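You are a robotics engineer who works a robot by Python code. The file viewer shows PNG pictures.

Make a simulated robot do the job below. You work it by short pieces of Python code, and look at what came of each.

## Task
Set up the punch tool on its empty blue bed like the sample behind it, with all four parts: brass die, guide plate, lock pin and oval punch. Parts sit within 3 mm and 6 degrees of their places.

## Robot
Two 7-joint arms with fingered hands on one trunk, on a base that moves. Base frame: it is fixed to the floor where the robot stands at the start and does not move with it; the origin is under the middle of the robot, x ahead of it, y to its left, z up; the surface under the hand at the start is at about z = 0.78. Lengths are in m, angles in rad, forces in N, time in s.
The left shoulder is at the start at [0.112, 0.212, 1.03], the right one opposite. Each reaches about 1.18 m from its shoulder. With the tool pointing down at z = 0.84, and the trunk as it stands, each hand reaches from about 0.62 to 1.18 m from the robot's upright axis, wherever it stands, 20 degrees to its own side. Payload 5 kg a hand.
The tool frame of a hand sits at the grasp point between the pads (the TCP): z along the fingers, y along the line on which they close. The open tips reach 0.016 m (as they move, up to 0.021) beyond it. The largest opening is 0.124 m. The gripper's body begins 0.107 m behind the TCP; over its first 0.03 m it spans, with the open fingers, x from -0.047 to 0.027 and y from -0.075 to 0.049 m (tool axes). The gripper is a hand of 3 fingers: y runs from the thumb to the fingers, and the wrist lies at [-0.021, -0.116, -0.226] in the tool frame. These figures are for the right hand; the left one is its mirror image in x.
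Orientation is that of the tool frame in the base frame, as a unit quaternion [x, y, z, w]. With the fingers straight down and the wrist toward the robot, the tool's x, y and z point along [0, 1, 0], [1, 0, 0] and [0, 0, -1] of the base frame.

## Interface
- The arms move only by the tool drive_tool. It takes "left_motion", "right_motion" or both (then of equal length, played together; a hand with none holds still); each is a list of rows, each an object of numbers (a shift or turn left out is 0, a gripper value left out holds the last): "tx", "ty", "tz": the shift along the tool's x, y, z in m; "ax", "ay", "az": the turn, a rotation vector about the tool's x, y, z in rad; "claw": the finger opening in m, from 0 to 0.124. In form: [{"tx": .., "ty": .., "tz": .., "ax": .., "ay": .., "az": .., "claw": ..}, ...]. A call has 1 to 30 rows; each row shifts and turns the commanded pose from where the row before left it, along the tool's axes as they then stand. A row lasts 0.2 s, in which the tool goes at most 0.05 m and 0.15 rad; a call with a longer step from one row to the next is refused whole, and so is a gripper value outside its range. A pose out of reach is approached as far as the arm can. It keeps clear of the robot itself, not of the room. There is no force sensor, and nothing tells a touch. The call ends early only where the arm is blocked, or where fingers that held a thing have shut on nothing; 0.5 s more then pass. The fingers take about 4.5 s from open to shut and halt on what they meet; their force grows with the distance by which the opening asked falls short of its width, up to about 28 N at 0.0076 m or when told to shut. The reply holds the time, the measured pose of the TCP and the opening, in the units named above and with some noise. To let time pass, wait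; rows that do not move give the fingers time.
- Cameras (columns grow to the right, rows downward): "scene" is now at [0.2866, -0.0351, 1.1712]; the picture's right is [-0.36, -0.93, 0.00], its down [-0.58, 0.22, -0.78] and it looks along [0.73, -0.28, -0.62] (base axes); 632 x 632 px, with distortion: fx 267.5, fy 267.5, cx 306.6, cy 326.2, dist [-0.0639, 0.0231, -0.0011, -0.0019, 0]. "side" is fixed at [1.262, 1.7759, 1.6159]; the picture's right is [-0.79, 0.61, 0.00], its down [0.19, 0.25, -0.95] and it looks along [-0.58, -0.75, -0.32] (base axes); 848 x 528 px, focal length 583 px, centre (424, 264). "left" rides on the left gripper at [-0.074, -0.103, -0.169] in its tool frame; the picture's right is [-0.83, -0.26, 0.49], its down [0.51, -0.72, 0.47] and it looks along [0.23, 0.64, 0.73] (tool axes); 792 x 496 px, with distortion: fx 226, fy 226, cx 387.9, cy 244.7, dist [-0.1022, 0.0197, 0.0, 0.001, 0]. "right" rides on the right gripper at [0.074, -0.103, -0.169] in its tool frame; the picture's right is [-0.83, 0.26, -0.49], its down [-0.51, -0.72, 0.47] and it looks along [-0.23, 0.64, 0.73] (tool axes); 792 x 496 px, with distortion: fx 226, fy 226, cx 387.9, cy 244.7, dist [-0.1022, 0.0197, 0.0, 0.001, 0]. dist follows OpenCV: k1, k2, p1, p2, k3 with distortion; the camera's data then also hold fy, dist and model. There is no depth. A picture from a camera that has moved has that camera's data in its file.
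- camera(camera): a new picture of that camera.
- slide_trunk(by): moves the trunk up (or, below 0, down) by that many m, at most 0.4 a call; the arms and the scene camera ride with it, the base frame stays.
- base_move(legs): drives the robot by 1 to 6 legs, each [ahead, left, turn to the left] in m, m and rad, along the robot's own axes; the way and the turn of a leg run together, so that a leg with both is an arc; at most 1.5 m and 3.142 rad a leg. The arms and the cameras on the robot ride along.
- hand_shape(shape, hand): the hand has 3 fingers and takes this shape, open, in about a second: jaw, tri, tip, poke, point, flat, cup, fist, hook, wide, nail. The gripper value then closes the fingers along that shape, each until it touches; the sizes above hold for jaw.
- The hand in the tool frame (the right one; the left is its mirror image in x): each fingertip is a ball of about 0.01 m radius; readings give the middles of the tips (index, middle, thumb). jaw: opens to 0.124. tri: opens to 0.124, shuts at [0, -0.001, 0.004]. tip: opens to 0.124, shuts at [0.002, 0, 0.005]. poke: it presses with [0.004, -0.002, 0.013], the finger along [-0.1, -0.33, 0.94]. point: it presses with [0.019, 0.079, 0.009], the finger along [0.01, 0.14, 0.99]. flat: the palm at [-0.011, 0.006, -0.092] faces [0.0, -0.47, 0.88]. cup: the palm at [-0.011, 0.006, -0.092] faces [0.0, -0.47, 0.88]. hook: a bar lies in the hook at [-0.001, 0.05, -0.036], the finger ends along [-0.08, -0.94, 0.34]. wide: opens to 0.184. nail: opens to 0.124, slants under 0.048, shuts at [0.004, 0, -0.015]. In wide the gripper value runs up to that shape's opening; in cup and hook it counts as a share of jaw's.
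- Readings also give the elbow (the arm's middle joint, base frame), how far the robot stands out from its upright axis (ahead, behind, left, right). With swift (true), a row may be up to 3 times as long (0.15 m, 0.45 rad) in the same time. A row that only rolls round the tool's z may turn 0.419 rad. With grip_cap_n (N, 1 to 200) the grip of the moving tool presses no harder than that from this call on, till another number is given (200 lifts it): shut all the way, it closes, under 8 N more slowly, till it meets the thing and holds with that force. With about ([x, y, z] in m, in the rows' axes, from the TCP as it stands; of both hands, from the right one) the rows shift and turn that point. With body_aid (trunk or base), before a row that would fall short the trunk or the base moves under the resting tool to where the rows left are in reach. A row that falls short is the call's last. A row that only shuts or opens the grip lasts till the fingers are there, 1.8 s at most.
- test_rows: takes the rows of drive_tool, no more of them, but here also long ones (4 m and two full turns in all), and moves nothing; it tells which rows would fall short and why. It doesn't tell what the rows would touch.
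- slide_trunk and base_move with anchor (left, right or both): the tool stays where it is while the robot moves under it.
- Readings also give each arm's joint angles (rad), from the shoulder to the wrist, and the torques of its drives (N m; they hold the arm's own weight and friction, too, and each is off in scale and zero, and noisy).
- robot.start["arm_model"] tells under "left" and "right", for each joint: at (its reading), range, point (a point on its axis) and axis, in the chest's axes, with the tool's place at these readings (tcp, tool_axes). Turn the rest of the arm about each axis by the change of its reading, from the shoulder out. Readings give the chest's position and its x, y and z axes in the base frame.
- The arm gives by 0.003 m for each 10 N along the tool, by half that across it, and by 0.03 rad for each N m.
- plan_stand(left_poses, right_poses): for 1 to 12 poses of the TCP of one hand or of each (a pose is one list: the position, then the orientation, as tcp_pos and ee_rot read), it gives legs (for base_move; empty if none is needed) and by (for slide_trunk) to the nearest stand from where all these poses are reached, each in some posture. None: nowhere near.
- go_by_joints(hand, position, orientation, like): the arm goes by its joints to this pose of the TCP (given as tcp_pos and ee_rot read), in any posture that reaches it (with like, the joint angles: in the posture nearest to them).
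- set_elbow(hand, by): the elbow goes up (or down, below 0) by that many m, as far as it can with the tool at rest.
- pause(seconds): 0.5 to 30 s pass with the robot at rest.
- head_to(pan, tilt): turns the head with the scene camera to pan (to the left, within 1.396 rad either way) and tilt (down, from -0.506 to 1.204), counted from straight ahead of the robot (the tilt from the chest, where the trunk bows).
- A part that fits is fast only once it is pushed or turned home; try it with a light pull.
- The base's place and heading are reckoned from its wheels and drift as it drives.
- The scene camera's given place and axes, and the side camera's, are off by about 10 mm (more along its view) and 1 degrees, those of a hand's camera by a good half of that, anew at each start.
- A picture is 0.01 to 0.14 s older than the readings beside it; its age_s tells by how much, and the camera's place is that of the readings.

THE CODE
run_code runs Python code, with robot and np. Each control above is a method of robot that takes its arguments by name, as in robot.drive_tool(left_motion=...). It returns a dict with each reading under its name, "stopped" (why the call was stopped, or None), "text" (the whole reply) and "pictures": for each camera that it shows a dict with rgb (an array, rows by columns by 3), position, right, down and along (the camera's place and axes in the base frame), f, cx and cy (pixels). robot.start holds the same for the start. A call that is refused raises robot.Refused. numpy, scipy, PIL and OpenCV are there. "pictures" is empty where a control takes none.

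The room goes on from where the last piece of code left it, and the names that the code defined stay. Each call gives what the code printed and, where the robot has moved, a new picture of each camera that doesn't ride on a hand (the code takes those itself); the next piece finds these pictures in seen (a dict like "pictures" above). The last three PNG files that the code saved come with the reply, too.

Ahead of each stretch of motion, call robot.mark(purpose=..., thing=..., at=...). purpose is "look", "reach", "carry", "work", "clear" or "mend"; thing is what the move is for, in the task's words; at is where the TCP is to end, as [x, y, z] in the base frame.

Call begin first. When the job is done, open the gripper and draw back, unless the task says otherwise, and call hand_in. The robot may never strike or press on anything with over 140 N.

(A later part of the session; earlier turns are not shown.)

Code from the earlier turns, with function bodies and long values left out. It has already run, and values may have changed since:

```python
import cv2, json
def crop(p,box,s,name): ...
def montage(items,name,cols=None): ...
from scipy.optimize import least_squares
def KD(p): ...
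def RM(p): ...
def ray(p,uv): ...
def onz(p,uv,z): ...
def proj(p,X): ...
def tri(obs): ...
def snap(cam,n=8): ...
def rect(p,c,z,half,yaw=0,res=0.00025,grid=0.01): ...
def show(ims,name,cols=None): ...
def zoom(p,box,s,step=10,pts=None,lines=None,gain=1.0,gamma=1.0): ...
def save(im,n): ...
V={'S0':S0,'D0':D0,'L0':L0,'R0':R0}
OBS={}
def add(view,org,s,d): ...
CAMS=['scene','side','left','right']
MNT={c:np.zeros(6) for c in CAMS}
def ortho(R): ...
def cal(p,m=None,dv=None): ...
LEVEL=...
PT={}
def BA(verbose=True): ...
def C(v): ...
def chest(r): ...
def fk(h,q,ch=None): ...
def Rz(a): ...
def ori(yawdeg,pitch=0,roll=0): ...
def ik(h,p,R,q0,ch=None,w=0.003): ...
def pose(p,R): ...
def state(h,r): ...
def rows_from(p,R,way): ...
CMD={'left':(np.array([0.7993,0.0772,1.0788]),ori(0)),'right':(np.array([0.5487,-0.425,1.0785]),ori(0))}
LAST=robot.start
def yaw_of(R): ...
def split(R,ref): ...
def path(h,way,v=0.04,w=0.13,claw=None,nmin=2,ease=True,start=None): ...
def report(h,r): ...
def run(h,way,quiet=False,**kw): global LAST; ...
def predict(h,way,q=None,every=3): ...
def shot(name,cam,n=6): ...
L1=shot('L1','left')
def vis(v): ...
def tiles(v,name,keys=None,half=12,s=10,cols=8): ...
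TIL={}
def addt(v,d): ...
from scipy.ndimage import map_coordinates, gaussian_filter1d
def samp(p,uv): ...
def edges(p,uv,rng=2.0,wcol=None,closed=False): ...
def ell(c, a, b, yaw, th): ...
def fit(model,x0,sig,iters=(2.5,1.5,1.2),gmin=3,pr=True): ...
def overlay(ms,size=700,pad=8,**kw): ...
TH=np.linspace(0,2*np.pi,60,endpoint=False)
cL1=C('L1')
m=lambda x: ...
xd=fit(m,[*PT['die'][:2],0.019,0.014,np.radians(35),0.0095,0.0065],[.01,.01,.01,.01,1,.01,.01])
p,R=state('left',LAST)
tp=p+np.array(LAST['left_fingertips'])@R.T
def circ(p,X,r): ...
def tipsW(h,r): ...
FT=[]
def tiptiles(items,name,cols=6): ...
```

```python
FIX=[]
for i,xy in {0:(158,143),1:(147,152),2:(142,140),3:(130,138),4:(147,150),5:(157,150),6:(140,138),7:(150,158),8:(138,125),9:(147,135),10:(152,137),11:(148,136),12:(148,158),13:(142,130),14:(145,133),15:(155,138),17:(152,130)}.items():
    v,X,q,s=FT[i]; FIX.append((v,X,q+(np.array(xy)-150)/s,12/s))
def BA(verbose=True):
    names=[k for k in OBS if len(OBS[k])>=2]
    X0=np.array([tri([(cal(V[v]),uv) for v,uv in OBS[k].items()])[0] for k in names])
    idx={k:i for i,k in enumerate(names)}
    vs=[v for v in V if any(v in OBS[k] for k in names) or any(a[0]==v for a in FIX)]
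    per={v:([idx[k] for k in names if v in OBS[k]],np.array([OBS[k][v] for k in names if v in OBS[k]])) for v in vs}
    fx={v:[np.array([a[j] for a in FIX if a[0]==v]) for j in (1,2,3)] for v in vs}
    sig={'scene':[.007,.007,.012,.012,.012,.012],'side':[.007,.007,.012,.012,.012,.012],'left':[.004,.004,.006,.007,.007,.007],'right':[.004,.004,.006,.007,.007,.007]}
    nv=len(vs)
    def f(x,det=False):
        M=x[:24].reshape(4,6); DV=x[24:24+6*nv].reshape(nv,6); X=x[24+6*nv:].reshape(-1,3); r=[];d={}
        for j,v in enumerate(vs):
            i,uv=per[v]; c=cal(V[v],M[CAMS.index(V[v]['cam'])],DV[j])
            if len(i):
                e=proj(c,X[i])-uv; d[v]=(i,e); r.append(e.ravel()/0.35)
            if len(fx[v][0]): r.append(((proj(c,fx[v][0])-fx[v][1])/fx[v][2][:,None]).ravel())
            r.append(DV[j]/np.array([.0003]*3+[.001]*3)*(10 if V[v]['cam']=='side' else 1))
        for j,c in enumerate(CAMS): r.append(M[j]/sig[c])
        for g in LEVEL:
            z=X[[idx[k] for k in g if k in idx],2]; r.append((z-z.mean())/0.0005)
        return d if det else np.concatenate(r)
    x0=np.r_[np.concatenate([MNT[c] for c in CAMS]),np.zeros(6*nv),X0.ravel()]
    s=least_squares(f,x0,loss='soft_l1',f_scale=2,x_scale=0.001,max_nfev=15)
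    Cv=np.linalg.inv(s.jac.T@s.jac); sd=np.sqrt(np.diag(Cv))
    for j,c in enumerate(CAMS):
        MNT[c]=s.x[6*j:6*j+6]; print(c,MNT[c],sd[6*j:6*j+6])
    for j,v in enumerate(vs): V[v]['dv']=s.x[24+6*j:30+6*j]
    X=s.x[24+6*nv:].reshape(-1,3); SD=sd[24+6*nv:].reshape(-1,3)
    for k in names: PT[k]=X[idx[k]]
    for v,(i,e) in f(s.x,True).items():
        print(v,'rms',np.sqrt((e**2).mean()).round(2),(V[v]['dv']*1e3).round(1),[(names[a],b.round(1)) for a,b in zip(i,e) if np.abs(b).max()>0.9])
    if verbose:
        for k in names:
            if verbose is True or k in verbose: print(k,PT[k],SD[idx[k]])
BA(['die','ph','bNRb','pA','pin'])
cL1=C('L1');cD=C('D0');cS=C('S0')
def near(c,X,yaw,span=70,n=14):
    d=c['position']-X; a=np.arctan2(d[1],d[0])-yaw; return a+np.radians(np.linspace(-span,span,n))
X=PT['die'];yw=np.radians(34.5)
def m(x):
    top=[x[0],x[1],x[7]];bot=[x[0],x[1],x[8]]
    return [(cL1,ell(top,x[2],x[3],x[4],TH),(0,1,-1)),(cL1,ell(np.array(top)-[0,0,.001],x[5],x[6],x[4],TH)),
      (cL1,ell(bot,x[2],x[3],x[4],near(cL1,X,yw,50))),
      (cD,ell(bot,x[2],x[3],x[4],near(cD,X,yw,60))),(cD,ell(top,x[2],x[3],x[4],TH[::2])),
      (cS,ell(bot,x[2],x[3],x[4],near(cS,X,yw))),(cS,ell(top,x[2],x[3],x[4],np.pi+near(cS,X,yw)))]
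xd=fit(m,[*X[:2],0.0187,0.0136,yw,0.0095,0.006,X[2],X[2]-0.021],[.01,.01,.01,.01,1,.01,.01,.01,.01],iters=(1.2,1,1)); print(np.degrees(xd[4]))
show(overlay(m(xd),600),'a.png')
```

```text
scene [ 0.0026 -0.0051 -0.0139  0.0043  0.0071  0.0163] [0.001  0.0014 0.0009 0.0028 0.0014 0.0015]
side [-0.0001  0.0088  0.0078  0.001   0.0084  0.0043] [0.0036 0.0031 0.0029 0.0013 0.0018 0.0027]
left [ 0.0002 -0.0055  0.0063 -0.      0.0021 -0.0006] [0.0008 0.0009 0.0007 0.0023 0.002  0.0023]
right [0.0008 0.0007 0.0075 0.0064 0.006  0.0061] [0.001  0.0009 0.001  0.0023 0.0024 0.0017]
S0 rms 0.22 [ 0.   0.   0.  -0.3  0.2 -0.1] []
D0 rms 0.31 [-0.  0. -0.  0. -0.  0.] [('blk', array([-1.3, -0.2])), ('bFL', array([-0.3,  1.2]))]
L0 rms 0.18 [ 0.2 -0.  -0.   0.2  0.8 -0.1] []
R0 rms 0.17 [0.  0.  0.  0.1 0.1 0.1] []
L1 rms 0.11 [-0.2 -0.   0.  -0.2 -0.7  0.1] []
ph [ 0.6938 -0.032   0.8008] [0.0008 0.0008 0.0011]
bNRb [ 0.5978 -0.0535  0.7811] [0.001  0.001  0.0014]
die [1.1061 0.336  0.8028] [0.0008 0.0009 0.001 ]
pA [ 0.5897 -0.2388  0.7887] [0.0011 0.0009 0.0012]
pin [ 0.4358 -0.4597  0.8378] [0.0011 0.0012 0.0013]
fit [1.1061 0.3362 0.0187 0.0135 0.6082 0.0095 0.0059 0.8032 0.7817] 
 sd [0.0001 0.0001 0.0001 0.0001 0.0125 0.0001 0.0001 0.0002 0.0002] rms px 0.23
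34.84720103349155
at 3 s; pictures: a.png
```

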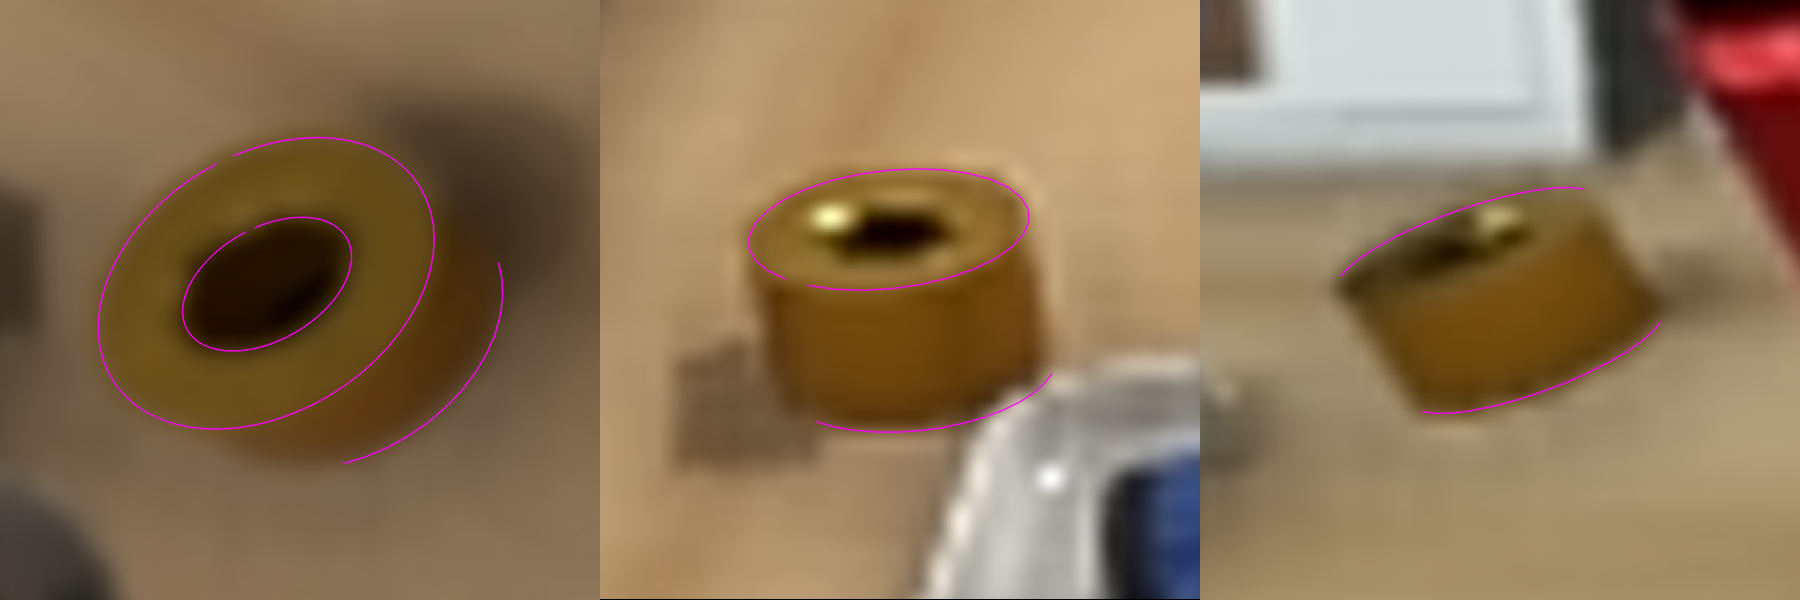

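```python
BN=['cx','cy','yaw','zf','zl','zw','zt','un','uf','ul','w1','w2','w3','up','a','b','dep','z0','rp']
B=dict(cx=0.6938,cy=-0.032,yaw=np.radians(-21.1),zf=0.801,zl=0.816,zw=0.8225,zt=0.833,un=-0.082,uf=0.067,ul=-0.007,w1=0.035,w2=0.0445,w3=0.0545,up=0.032,a=0.0197,b=0.0147,dep=0.007,z0=0.781,rp=0.005)
def bw(b,u,v,z):
    u,v,z=np.broadcast_arrays(u,v,z); c,s=np.cos(b['yaw']),np.sin(b['yaw'])
    return np.stack([b['cx']+c*u-s*v,b['cy']+s*u+c*v,z],-1)
def seg(b,A,Bq,n=12,trim=0.08):
    t=np.linspace(trim,1-trim,n)[:,None]; Q=np.array(A)*(1-t)+np.array(Bq)*t; return bw(b,*Q.T)
def bedE(b):
    E={}; g=type('o',(),b)
    for nm,s in (('L',1),('R',-1)):
        E['topO'+nm]=seg(b,(g.ul,s*g.w3,g.zt),(g.uf,s*g.w3,g.zt))
        E['topI'+nm]=seg(b,(g.ul,s*g.w1,g.zt),(g.uf,s*g.w1,g.zt))
        E['topF'+nm]=seg(b,(g.uf,s*g.w1,g.zt),(g.uf,s*g.w3,g.zt),5,0.2)
        E['topN'+nm]=seg(b,(g.ul,s*g.w1,g.zt),(g.ul,s*g.w3,g.zt),5,0.2)
        E['walO'+nm]=seg(b,(g.un,s*g.w3,g.zw),(g.ul-.01,s*g.w3,g.zw))
        E['walI'+nm]=seg(b,(g.un,s*g.w2,g.zw),(g.ul-.01,s*g.w2,g.zw))
        E['walN'+nm]=seg(b,(g.un,s*g.w2,g.zw),(g.un,s*g.w3,g.zw),3,0.3)
        E['ledI'+nm]=seg(b,(g.un,s*g.w1,g.zl),(g.ul-.01,s*g.w1,g.zl))
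        E['ledO'+nm]=seg(b,(g.un,s*g.w2,g.zl),(g.ul-.01,s*g.w2,g.zl))
        E['ledN'+nm]=seg(b,(g.un,s*g.w1,g.zl),(g.un,s*g.w2,g.zl),3,0.3)
        E['flo'+nm]=seg(b,(g.un,s*g.w1,g.zf),(g.uf,s*g.w1,g.zf))
        E['bot'+nm]=seg(b,(g.un,s*g.w3,g.z0),(g.uf,s*g.w3,g.z0))
    E['floF']=seg(b,(g.uf,-g.w1,g.zf),(g.uf,g.w1,g.zf),10,0.2)
    E['floN']=seg(b,(g.un,-g.w1,g.zf),(g.un,g.w1,g.zf),10,0.2)
    E['botN']=seg(b,(g.un,-g.w3,g.z0),(g.un,g.w3,g.z0))
    E['pock']=ell(bw(b,g.up,0,g.zf),g.a,g.b,g.yaw,TH[::2])
    E['pockF']=ell(bw(b,g.up,0,g.zf-g.dep),g.a-.0005,g.b-.0005,g.yaw,np.radians(np.linspace(-30,60,10)))
    E['pockL']=ell(bw(b,g.up,0,g.zf-g.dep),g.a-.0005,g.b-.0005,g.yaw,np.radians(np.linspace(30,120,10)))
    E['pockTL']=ell(bw(b,g.up,0,g.zf),g.a,g.b,g.yaw,np.radians(np.linspace(10,170,14)))
    E['pin']=ell(bw(b,0,0,g.zf),g.rp,g.rp,g.yaw,TH[::5])
    return E
def fitbed(use,free,b0=None,**kw):
    b0=b0 or B; cs={v:C(v) for v in use}
    def m(x):
        E=bedE({**b0,**dict(zip(free,x))}); return [(cs[v],E[k]) for v in use for k in use[v].split()]
    x=fit(m,[b0[k] for k in free],[0.05 if k=='yaw' else 0.005 for k in free],**kw)
    return {**b0,**dict(zip(free,x))},m(x)
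USE={'L0':'topOL topOR topIL topIR topFL topFR topNL topNR walOL walOR floF floN pock pin walNL walNR','S0':'topOL topOR topIL topFL topFR topNL topNR walOL walOR ledIL floL floF floN botN botR pock pockF pin walNL walNR ledNL ledNR','R0':'topOL topOR topIL topFL topFR walOL walOR ledIL floL botR pockTL pockL pin'}
B,ms=fitbed(USE,[k for k in BN if k!='w2'],iters=(1.5,1,1),gmin=2)
print({k:round(float(v),4) for k,v in B.items()},np.degrees(B['yaw']))
show(overlay(ms,900,gamma=0.7),'a.png',2)
```

```text
fit [ 0.694  -0.0321 -0.3679  0.8008  0.8154  0.8218  0.8318 -0.0826  0.0675 -0.008   0.036   0.055   0.0321  0.0197  0.0147  0.0089  0.781   0.0043] 
 sd [0.0002 0.0001 0.0008 0.0001 0.0002 0.0002 0.0001 0.0002 0.0002 0.0002 0.0001 0.     0.0002 0.0002 0.0001 0.0003 0.0002 0.0001] rms px 0.21
{'cx': 0.694, 'cy': -0.0321, 'yaw': -0.3679, 'zf': 0.8008, 'zl': 0.8154, 'zw': 0.8218, 'zt': 0.8318, 'un': -0.0826, 'uf': 0.0675, 'ul': -0.008, 'w1': 0.036, 'w2': 0.0445, 'w3': 0.055, 'up': 0.0321, 'a': 0.0197, 'b': 0.0147, 'dep': 0.0089, 'z0': 0.781, 'rp': 0.0043} -21.076879267329904
at 3 s; pictures: a.png
```

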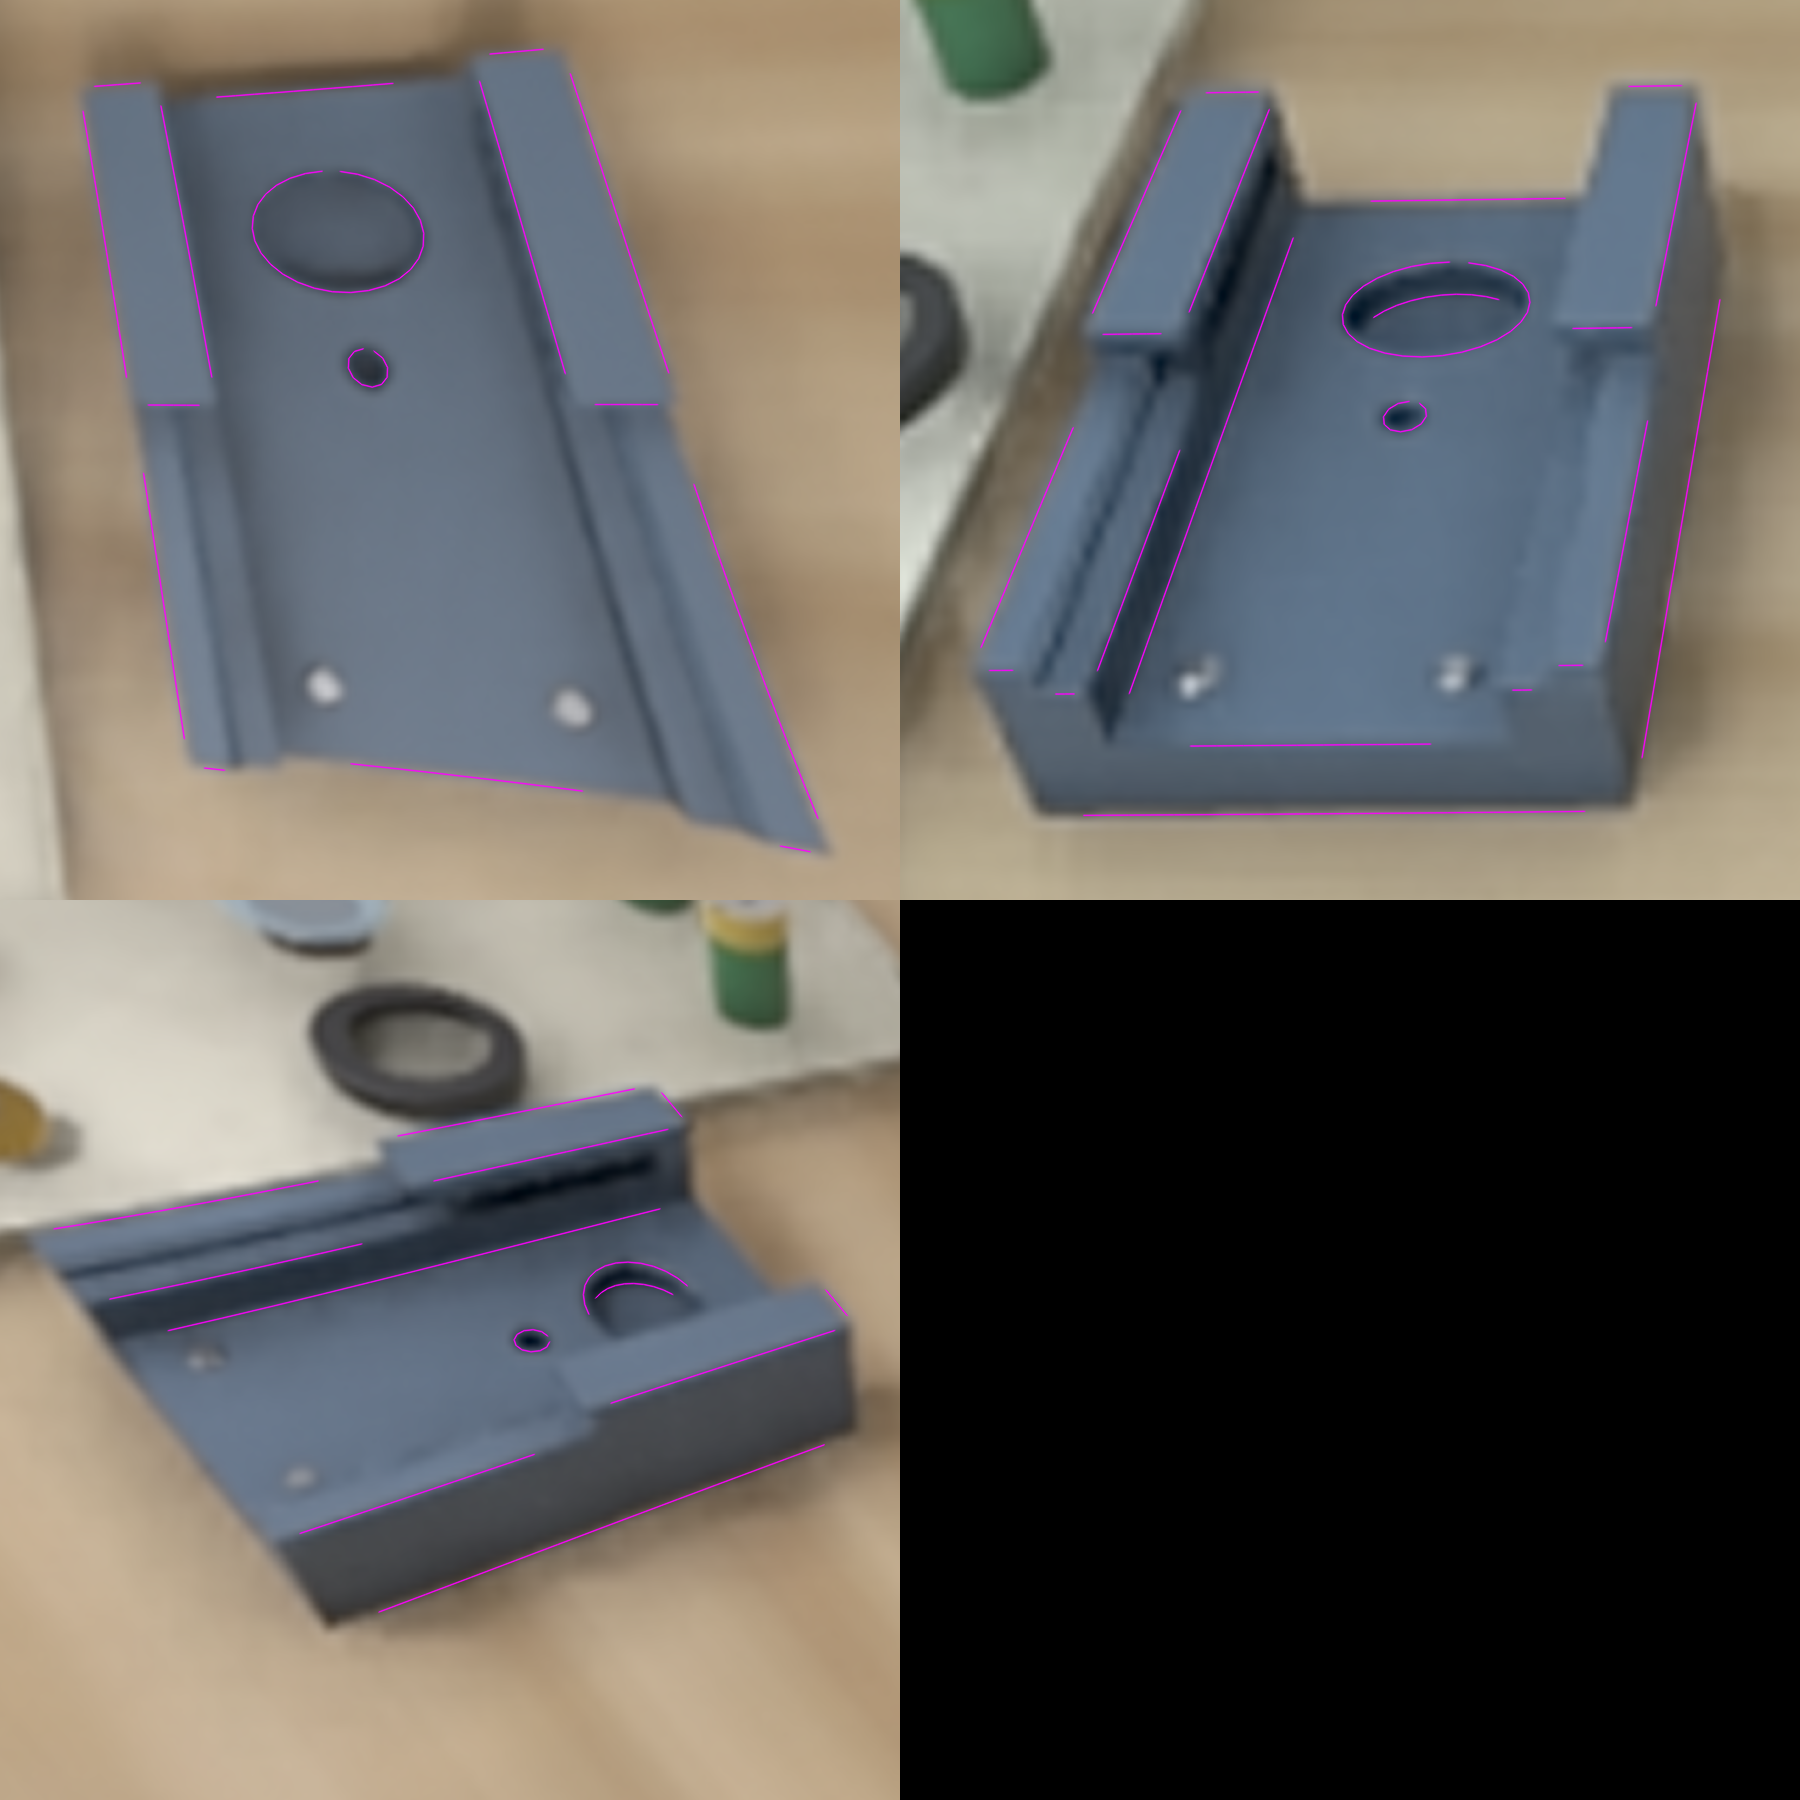

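```python
Rg=ori(34.8); pg=np.array([xd[0],xd[1],0.8015])-Rg@np.array([0.002,-0.001,0])
robot.mark(purpose='reach',thing='brass die',at=list(map(float,pg)))
r=run('left',path('left',[(pg+[0,0,0.035],Rg),(pg,Rg)],v=0.025,claw=0.044))
L2=shot('L2','left');D2=shot('D2','side')
tp=tipsW('left',LAST)
show(overlay([(c,l) for c in (C('L2'),C('D2')) for l in [circ(c,X,0.01) for X in tp]+[ell([xd[0],xd[1],xd[7]],xd[2],xd[3],xd[4],TH)]],800,gamma=0.7),'a.png')
```

```text
left t 4.9 stopped None pos [1.1089 0.3341 0.8024] err mm [ 0.8 -1.   0.9] rot err deg [ 0.2  -0.11  0.02] w 0.042
  tips [[-0.0078, 0.0307, 0.0056], [0.0157, 0.0311, 0.0052], [0.0004, -0.032, 0.0042]] elbow [0.5673, 0.356, 0.9799] chest [0.0979, 0.0005, 1.0417]
  q [2.112, 0.375, -1.127, 0.672, 0.688, -1.283, 0.888] tau [41.53, -2.29, 11.24, 11.4, -0.23, 1.18, -0.04]
at 5 s; pictures: scene, side, a.png
```

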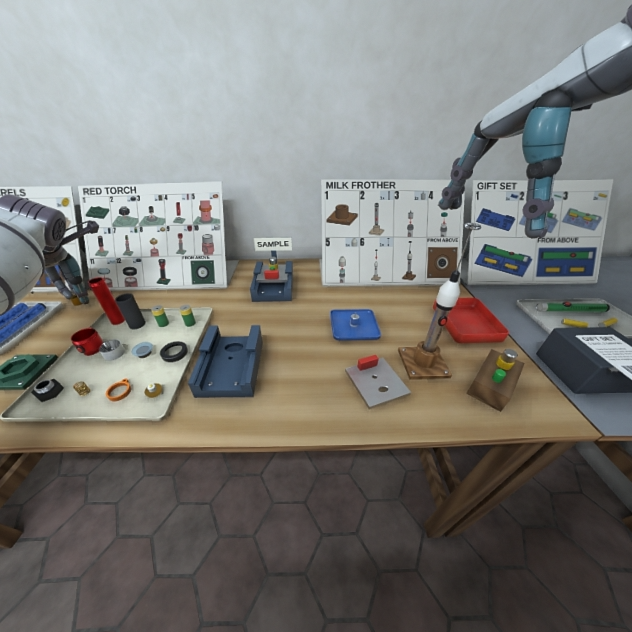

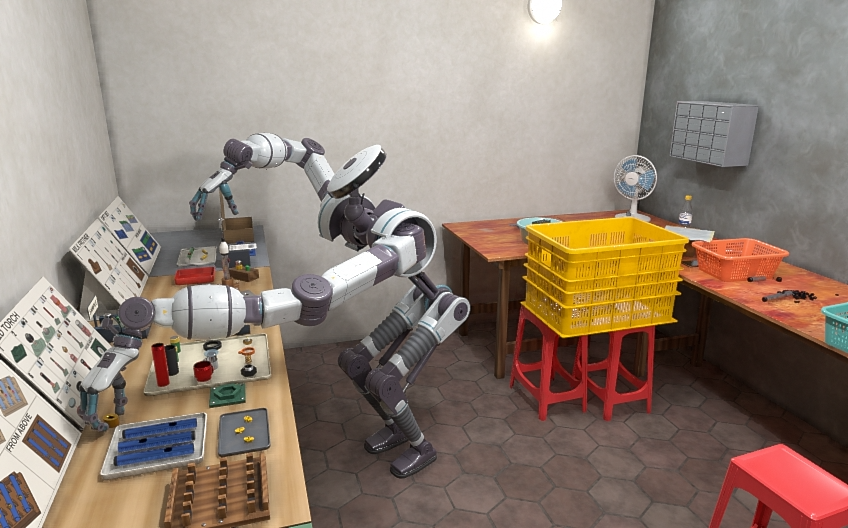

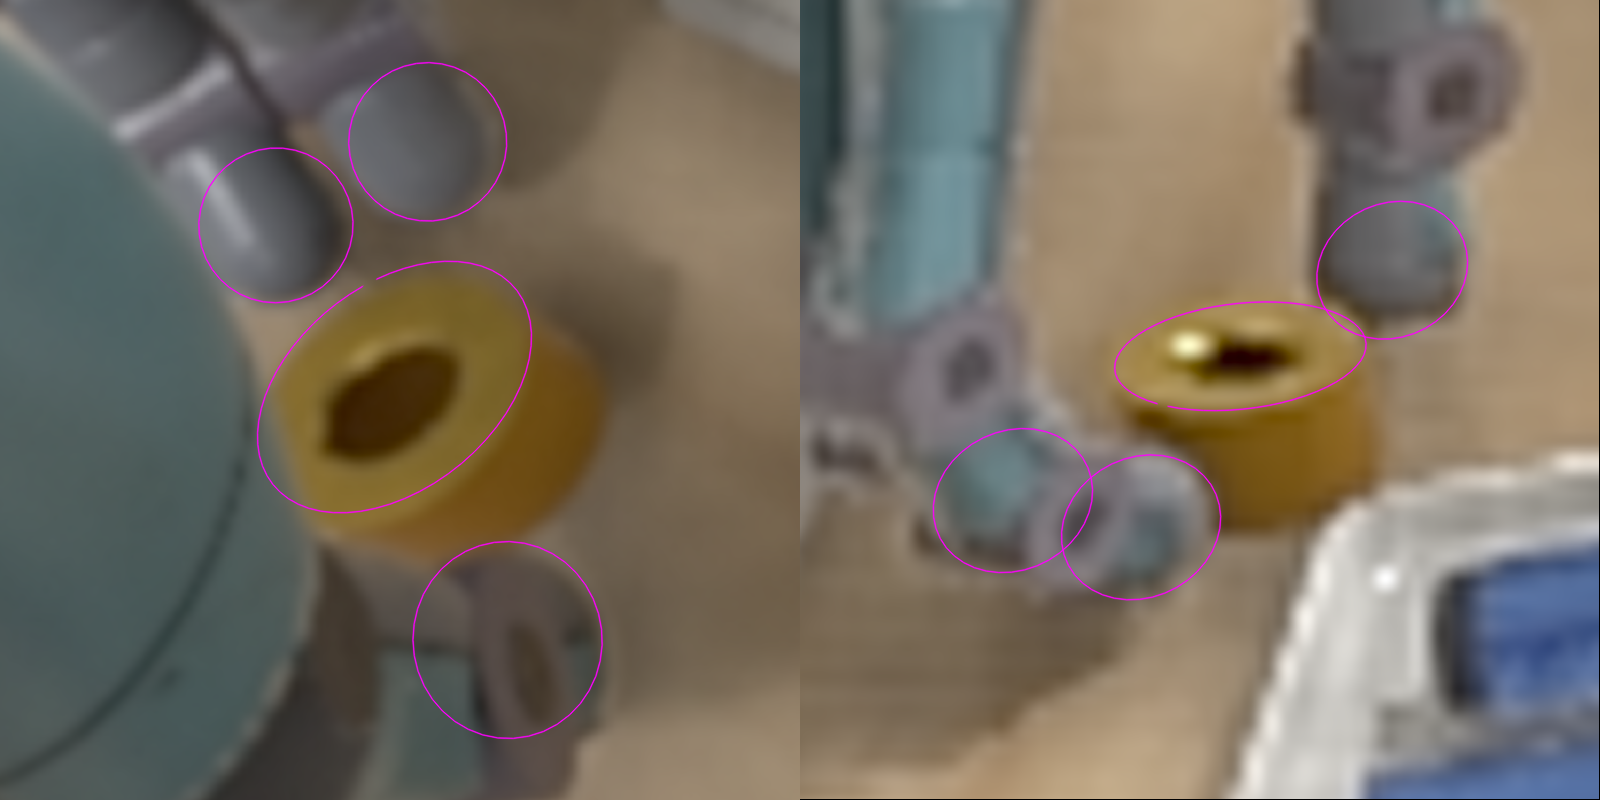

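```python
def grip(h,w,n=1,**kw): return run(h,[(CMD[h][0],CMD[h][1],w)]*n,**kw)
r=grip('left',0.0,grip_cap_n=14)
L3=shot('L3','left');D3=shot('D3','side')
tp=tipsW('left',LAST)
show(overlay([(c,l) for c in (C('L3'),C('D3')) for l in [circ(c,X,0.01) for X in tp]+[ell([xd[0],xd[1],xd[7]],xd[2],xd[3],xd[4],TH)]],800,gamma=0.7),'a.png')
for i in range(4):
    p=robot.camera(camera='left')['pictures']['left']; print(p['position'],p['along'],p['right'],p['age_s'])
```

```text
left t 6.7 stopped None pos [1.1088 0.334  0.8019] err mm [ 0.7 -1.1  0.4] rot err deg [0.15 0.05 0.02] w 0.0199
  tips [[-0.0092, 0.0173, 0.0052], [0.0164, 0.018, 0.0047], [-0.0014, -0.0227, 0.0034]] elbow [0.5673, 0.356, 0.9799] chest [0.0978, 0.0004, 1.0416]
  q [2.112, 0.375, -1.127, 0.67, 0.688, -1.281, 0.887] tau [41.36, -1.71, 10.87, 11.38, -0.35, 1.18, -0.01]
[1.0648 0.2149 0.9694] [ 0.3916  0.5598 -0.7303] [ 0.2583 -0.8286 -0.4967] 0.05
[1.0648 0.2149 0.9694] [ 0.3916  0.5598 -0.7303] [ 0.2583 -0.8286 -0.4967] 0.05
[1.0648 0.2149 0.9694] [ 0.3916  0.5598 -0.7303] [ 0.2583 -0.8286 -0.4967] 0.05
[1.0648 0.2149 0.9694] [ 0.3916  0.5598 -0.7303] [ 0.2583 -0.8286 -0.4967] 0.05
at 7 s; pictures: scene, side, a.png
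```

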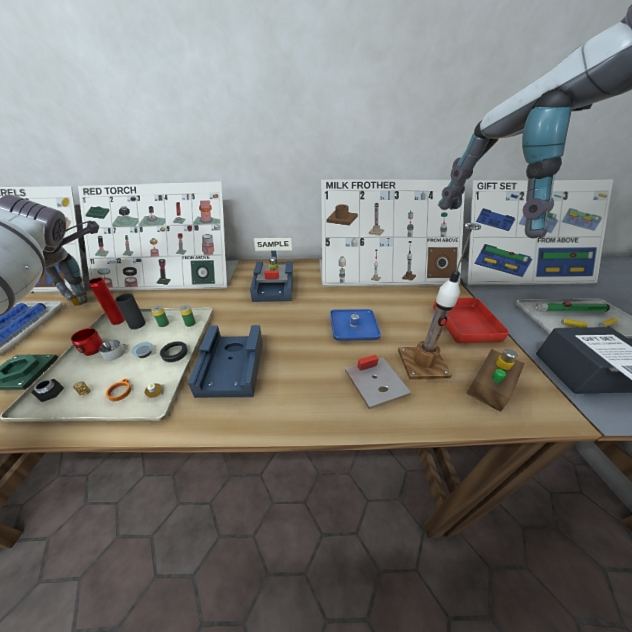

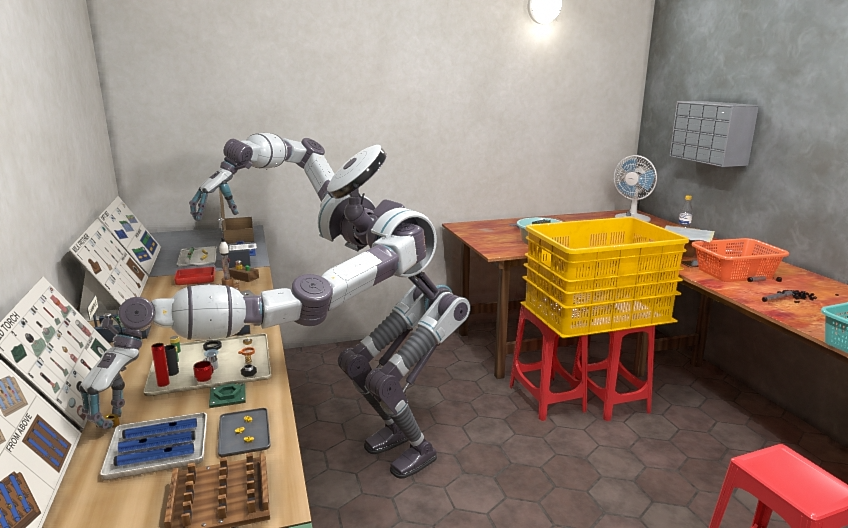

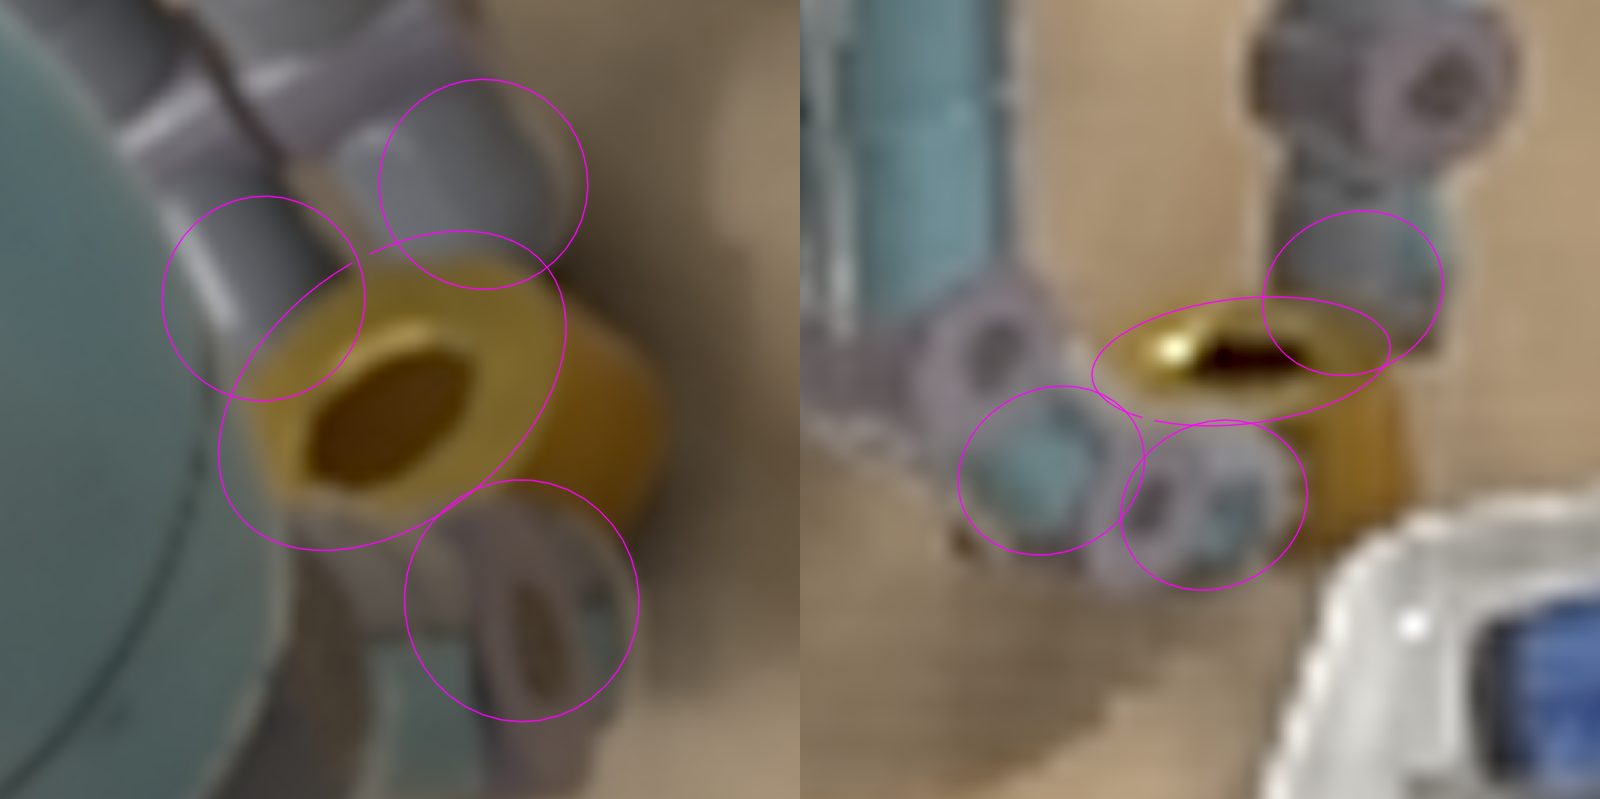

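```python
YB=np.degrees(B['yaw']); pock=bw(B,B['up'],0,B['zf']); print(pock)
Rp=ori(YB); dt=np.array([0.0033,-0.0015,0]); ph=pock-Rp@dt
robot.mark(purpose='carry',thing='brass die',at=[float(ph[0]),float(ph[1]),0.815])
W=path('left',[(pg+[-0.003,0,0.05],Rg),([1.05,0.305,0.955],ori(27)),([0.9,0.15,0.965],ori(3)),([ph[0]+0.025,ph[1]+0.025,0.905],ori(YB+2)),([ph[0],ph[1],0.855],Rp)])
print(len(W)); r=run('left',W)
L4=shot('L4','left');S4=shot('S4','scene');R4=shot('R4','right');D4=shot('D4','side')
save(zoom(L4,(0,0,792,496),2.4,50,pts=vis('L4').values()),'a.png')
tiles('L4','c.png')
```

```text
[ 0.7239 -0.0436  0.8008]
20
left t 11.1 stopped None pos [ 0.7247 -0.0483  0.8554] err mm [ 0.6 -1.   0.4] rot err deg [ 0.25  0.04 -0.27] w 0.0192
  tips [[-0.0092, 0.0173, 0.0052], [0.0149, 0.0177, 0.005], [0.0, -0.0236, 0.0038]] elbow [0.5326, 0.4176, 0.9205] chest [0.0978, 0.0004, 1.0422]
  q [1.958, 0.508, -1.119, 2.019, 0.908, -1.599, 0.946] tau [31.12, -1.99, 20.47, 7.97, -0.41, 1.13, 0.0]
at 11 s; pictures: scene, side, a.png, c.png
```

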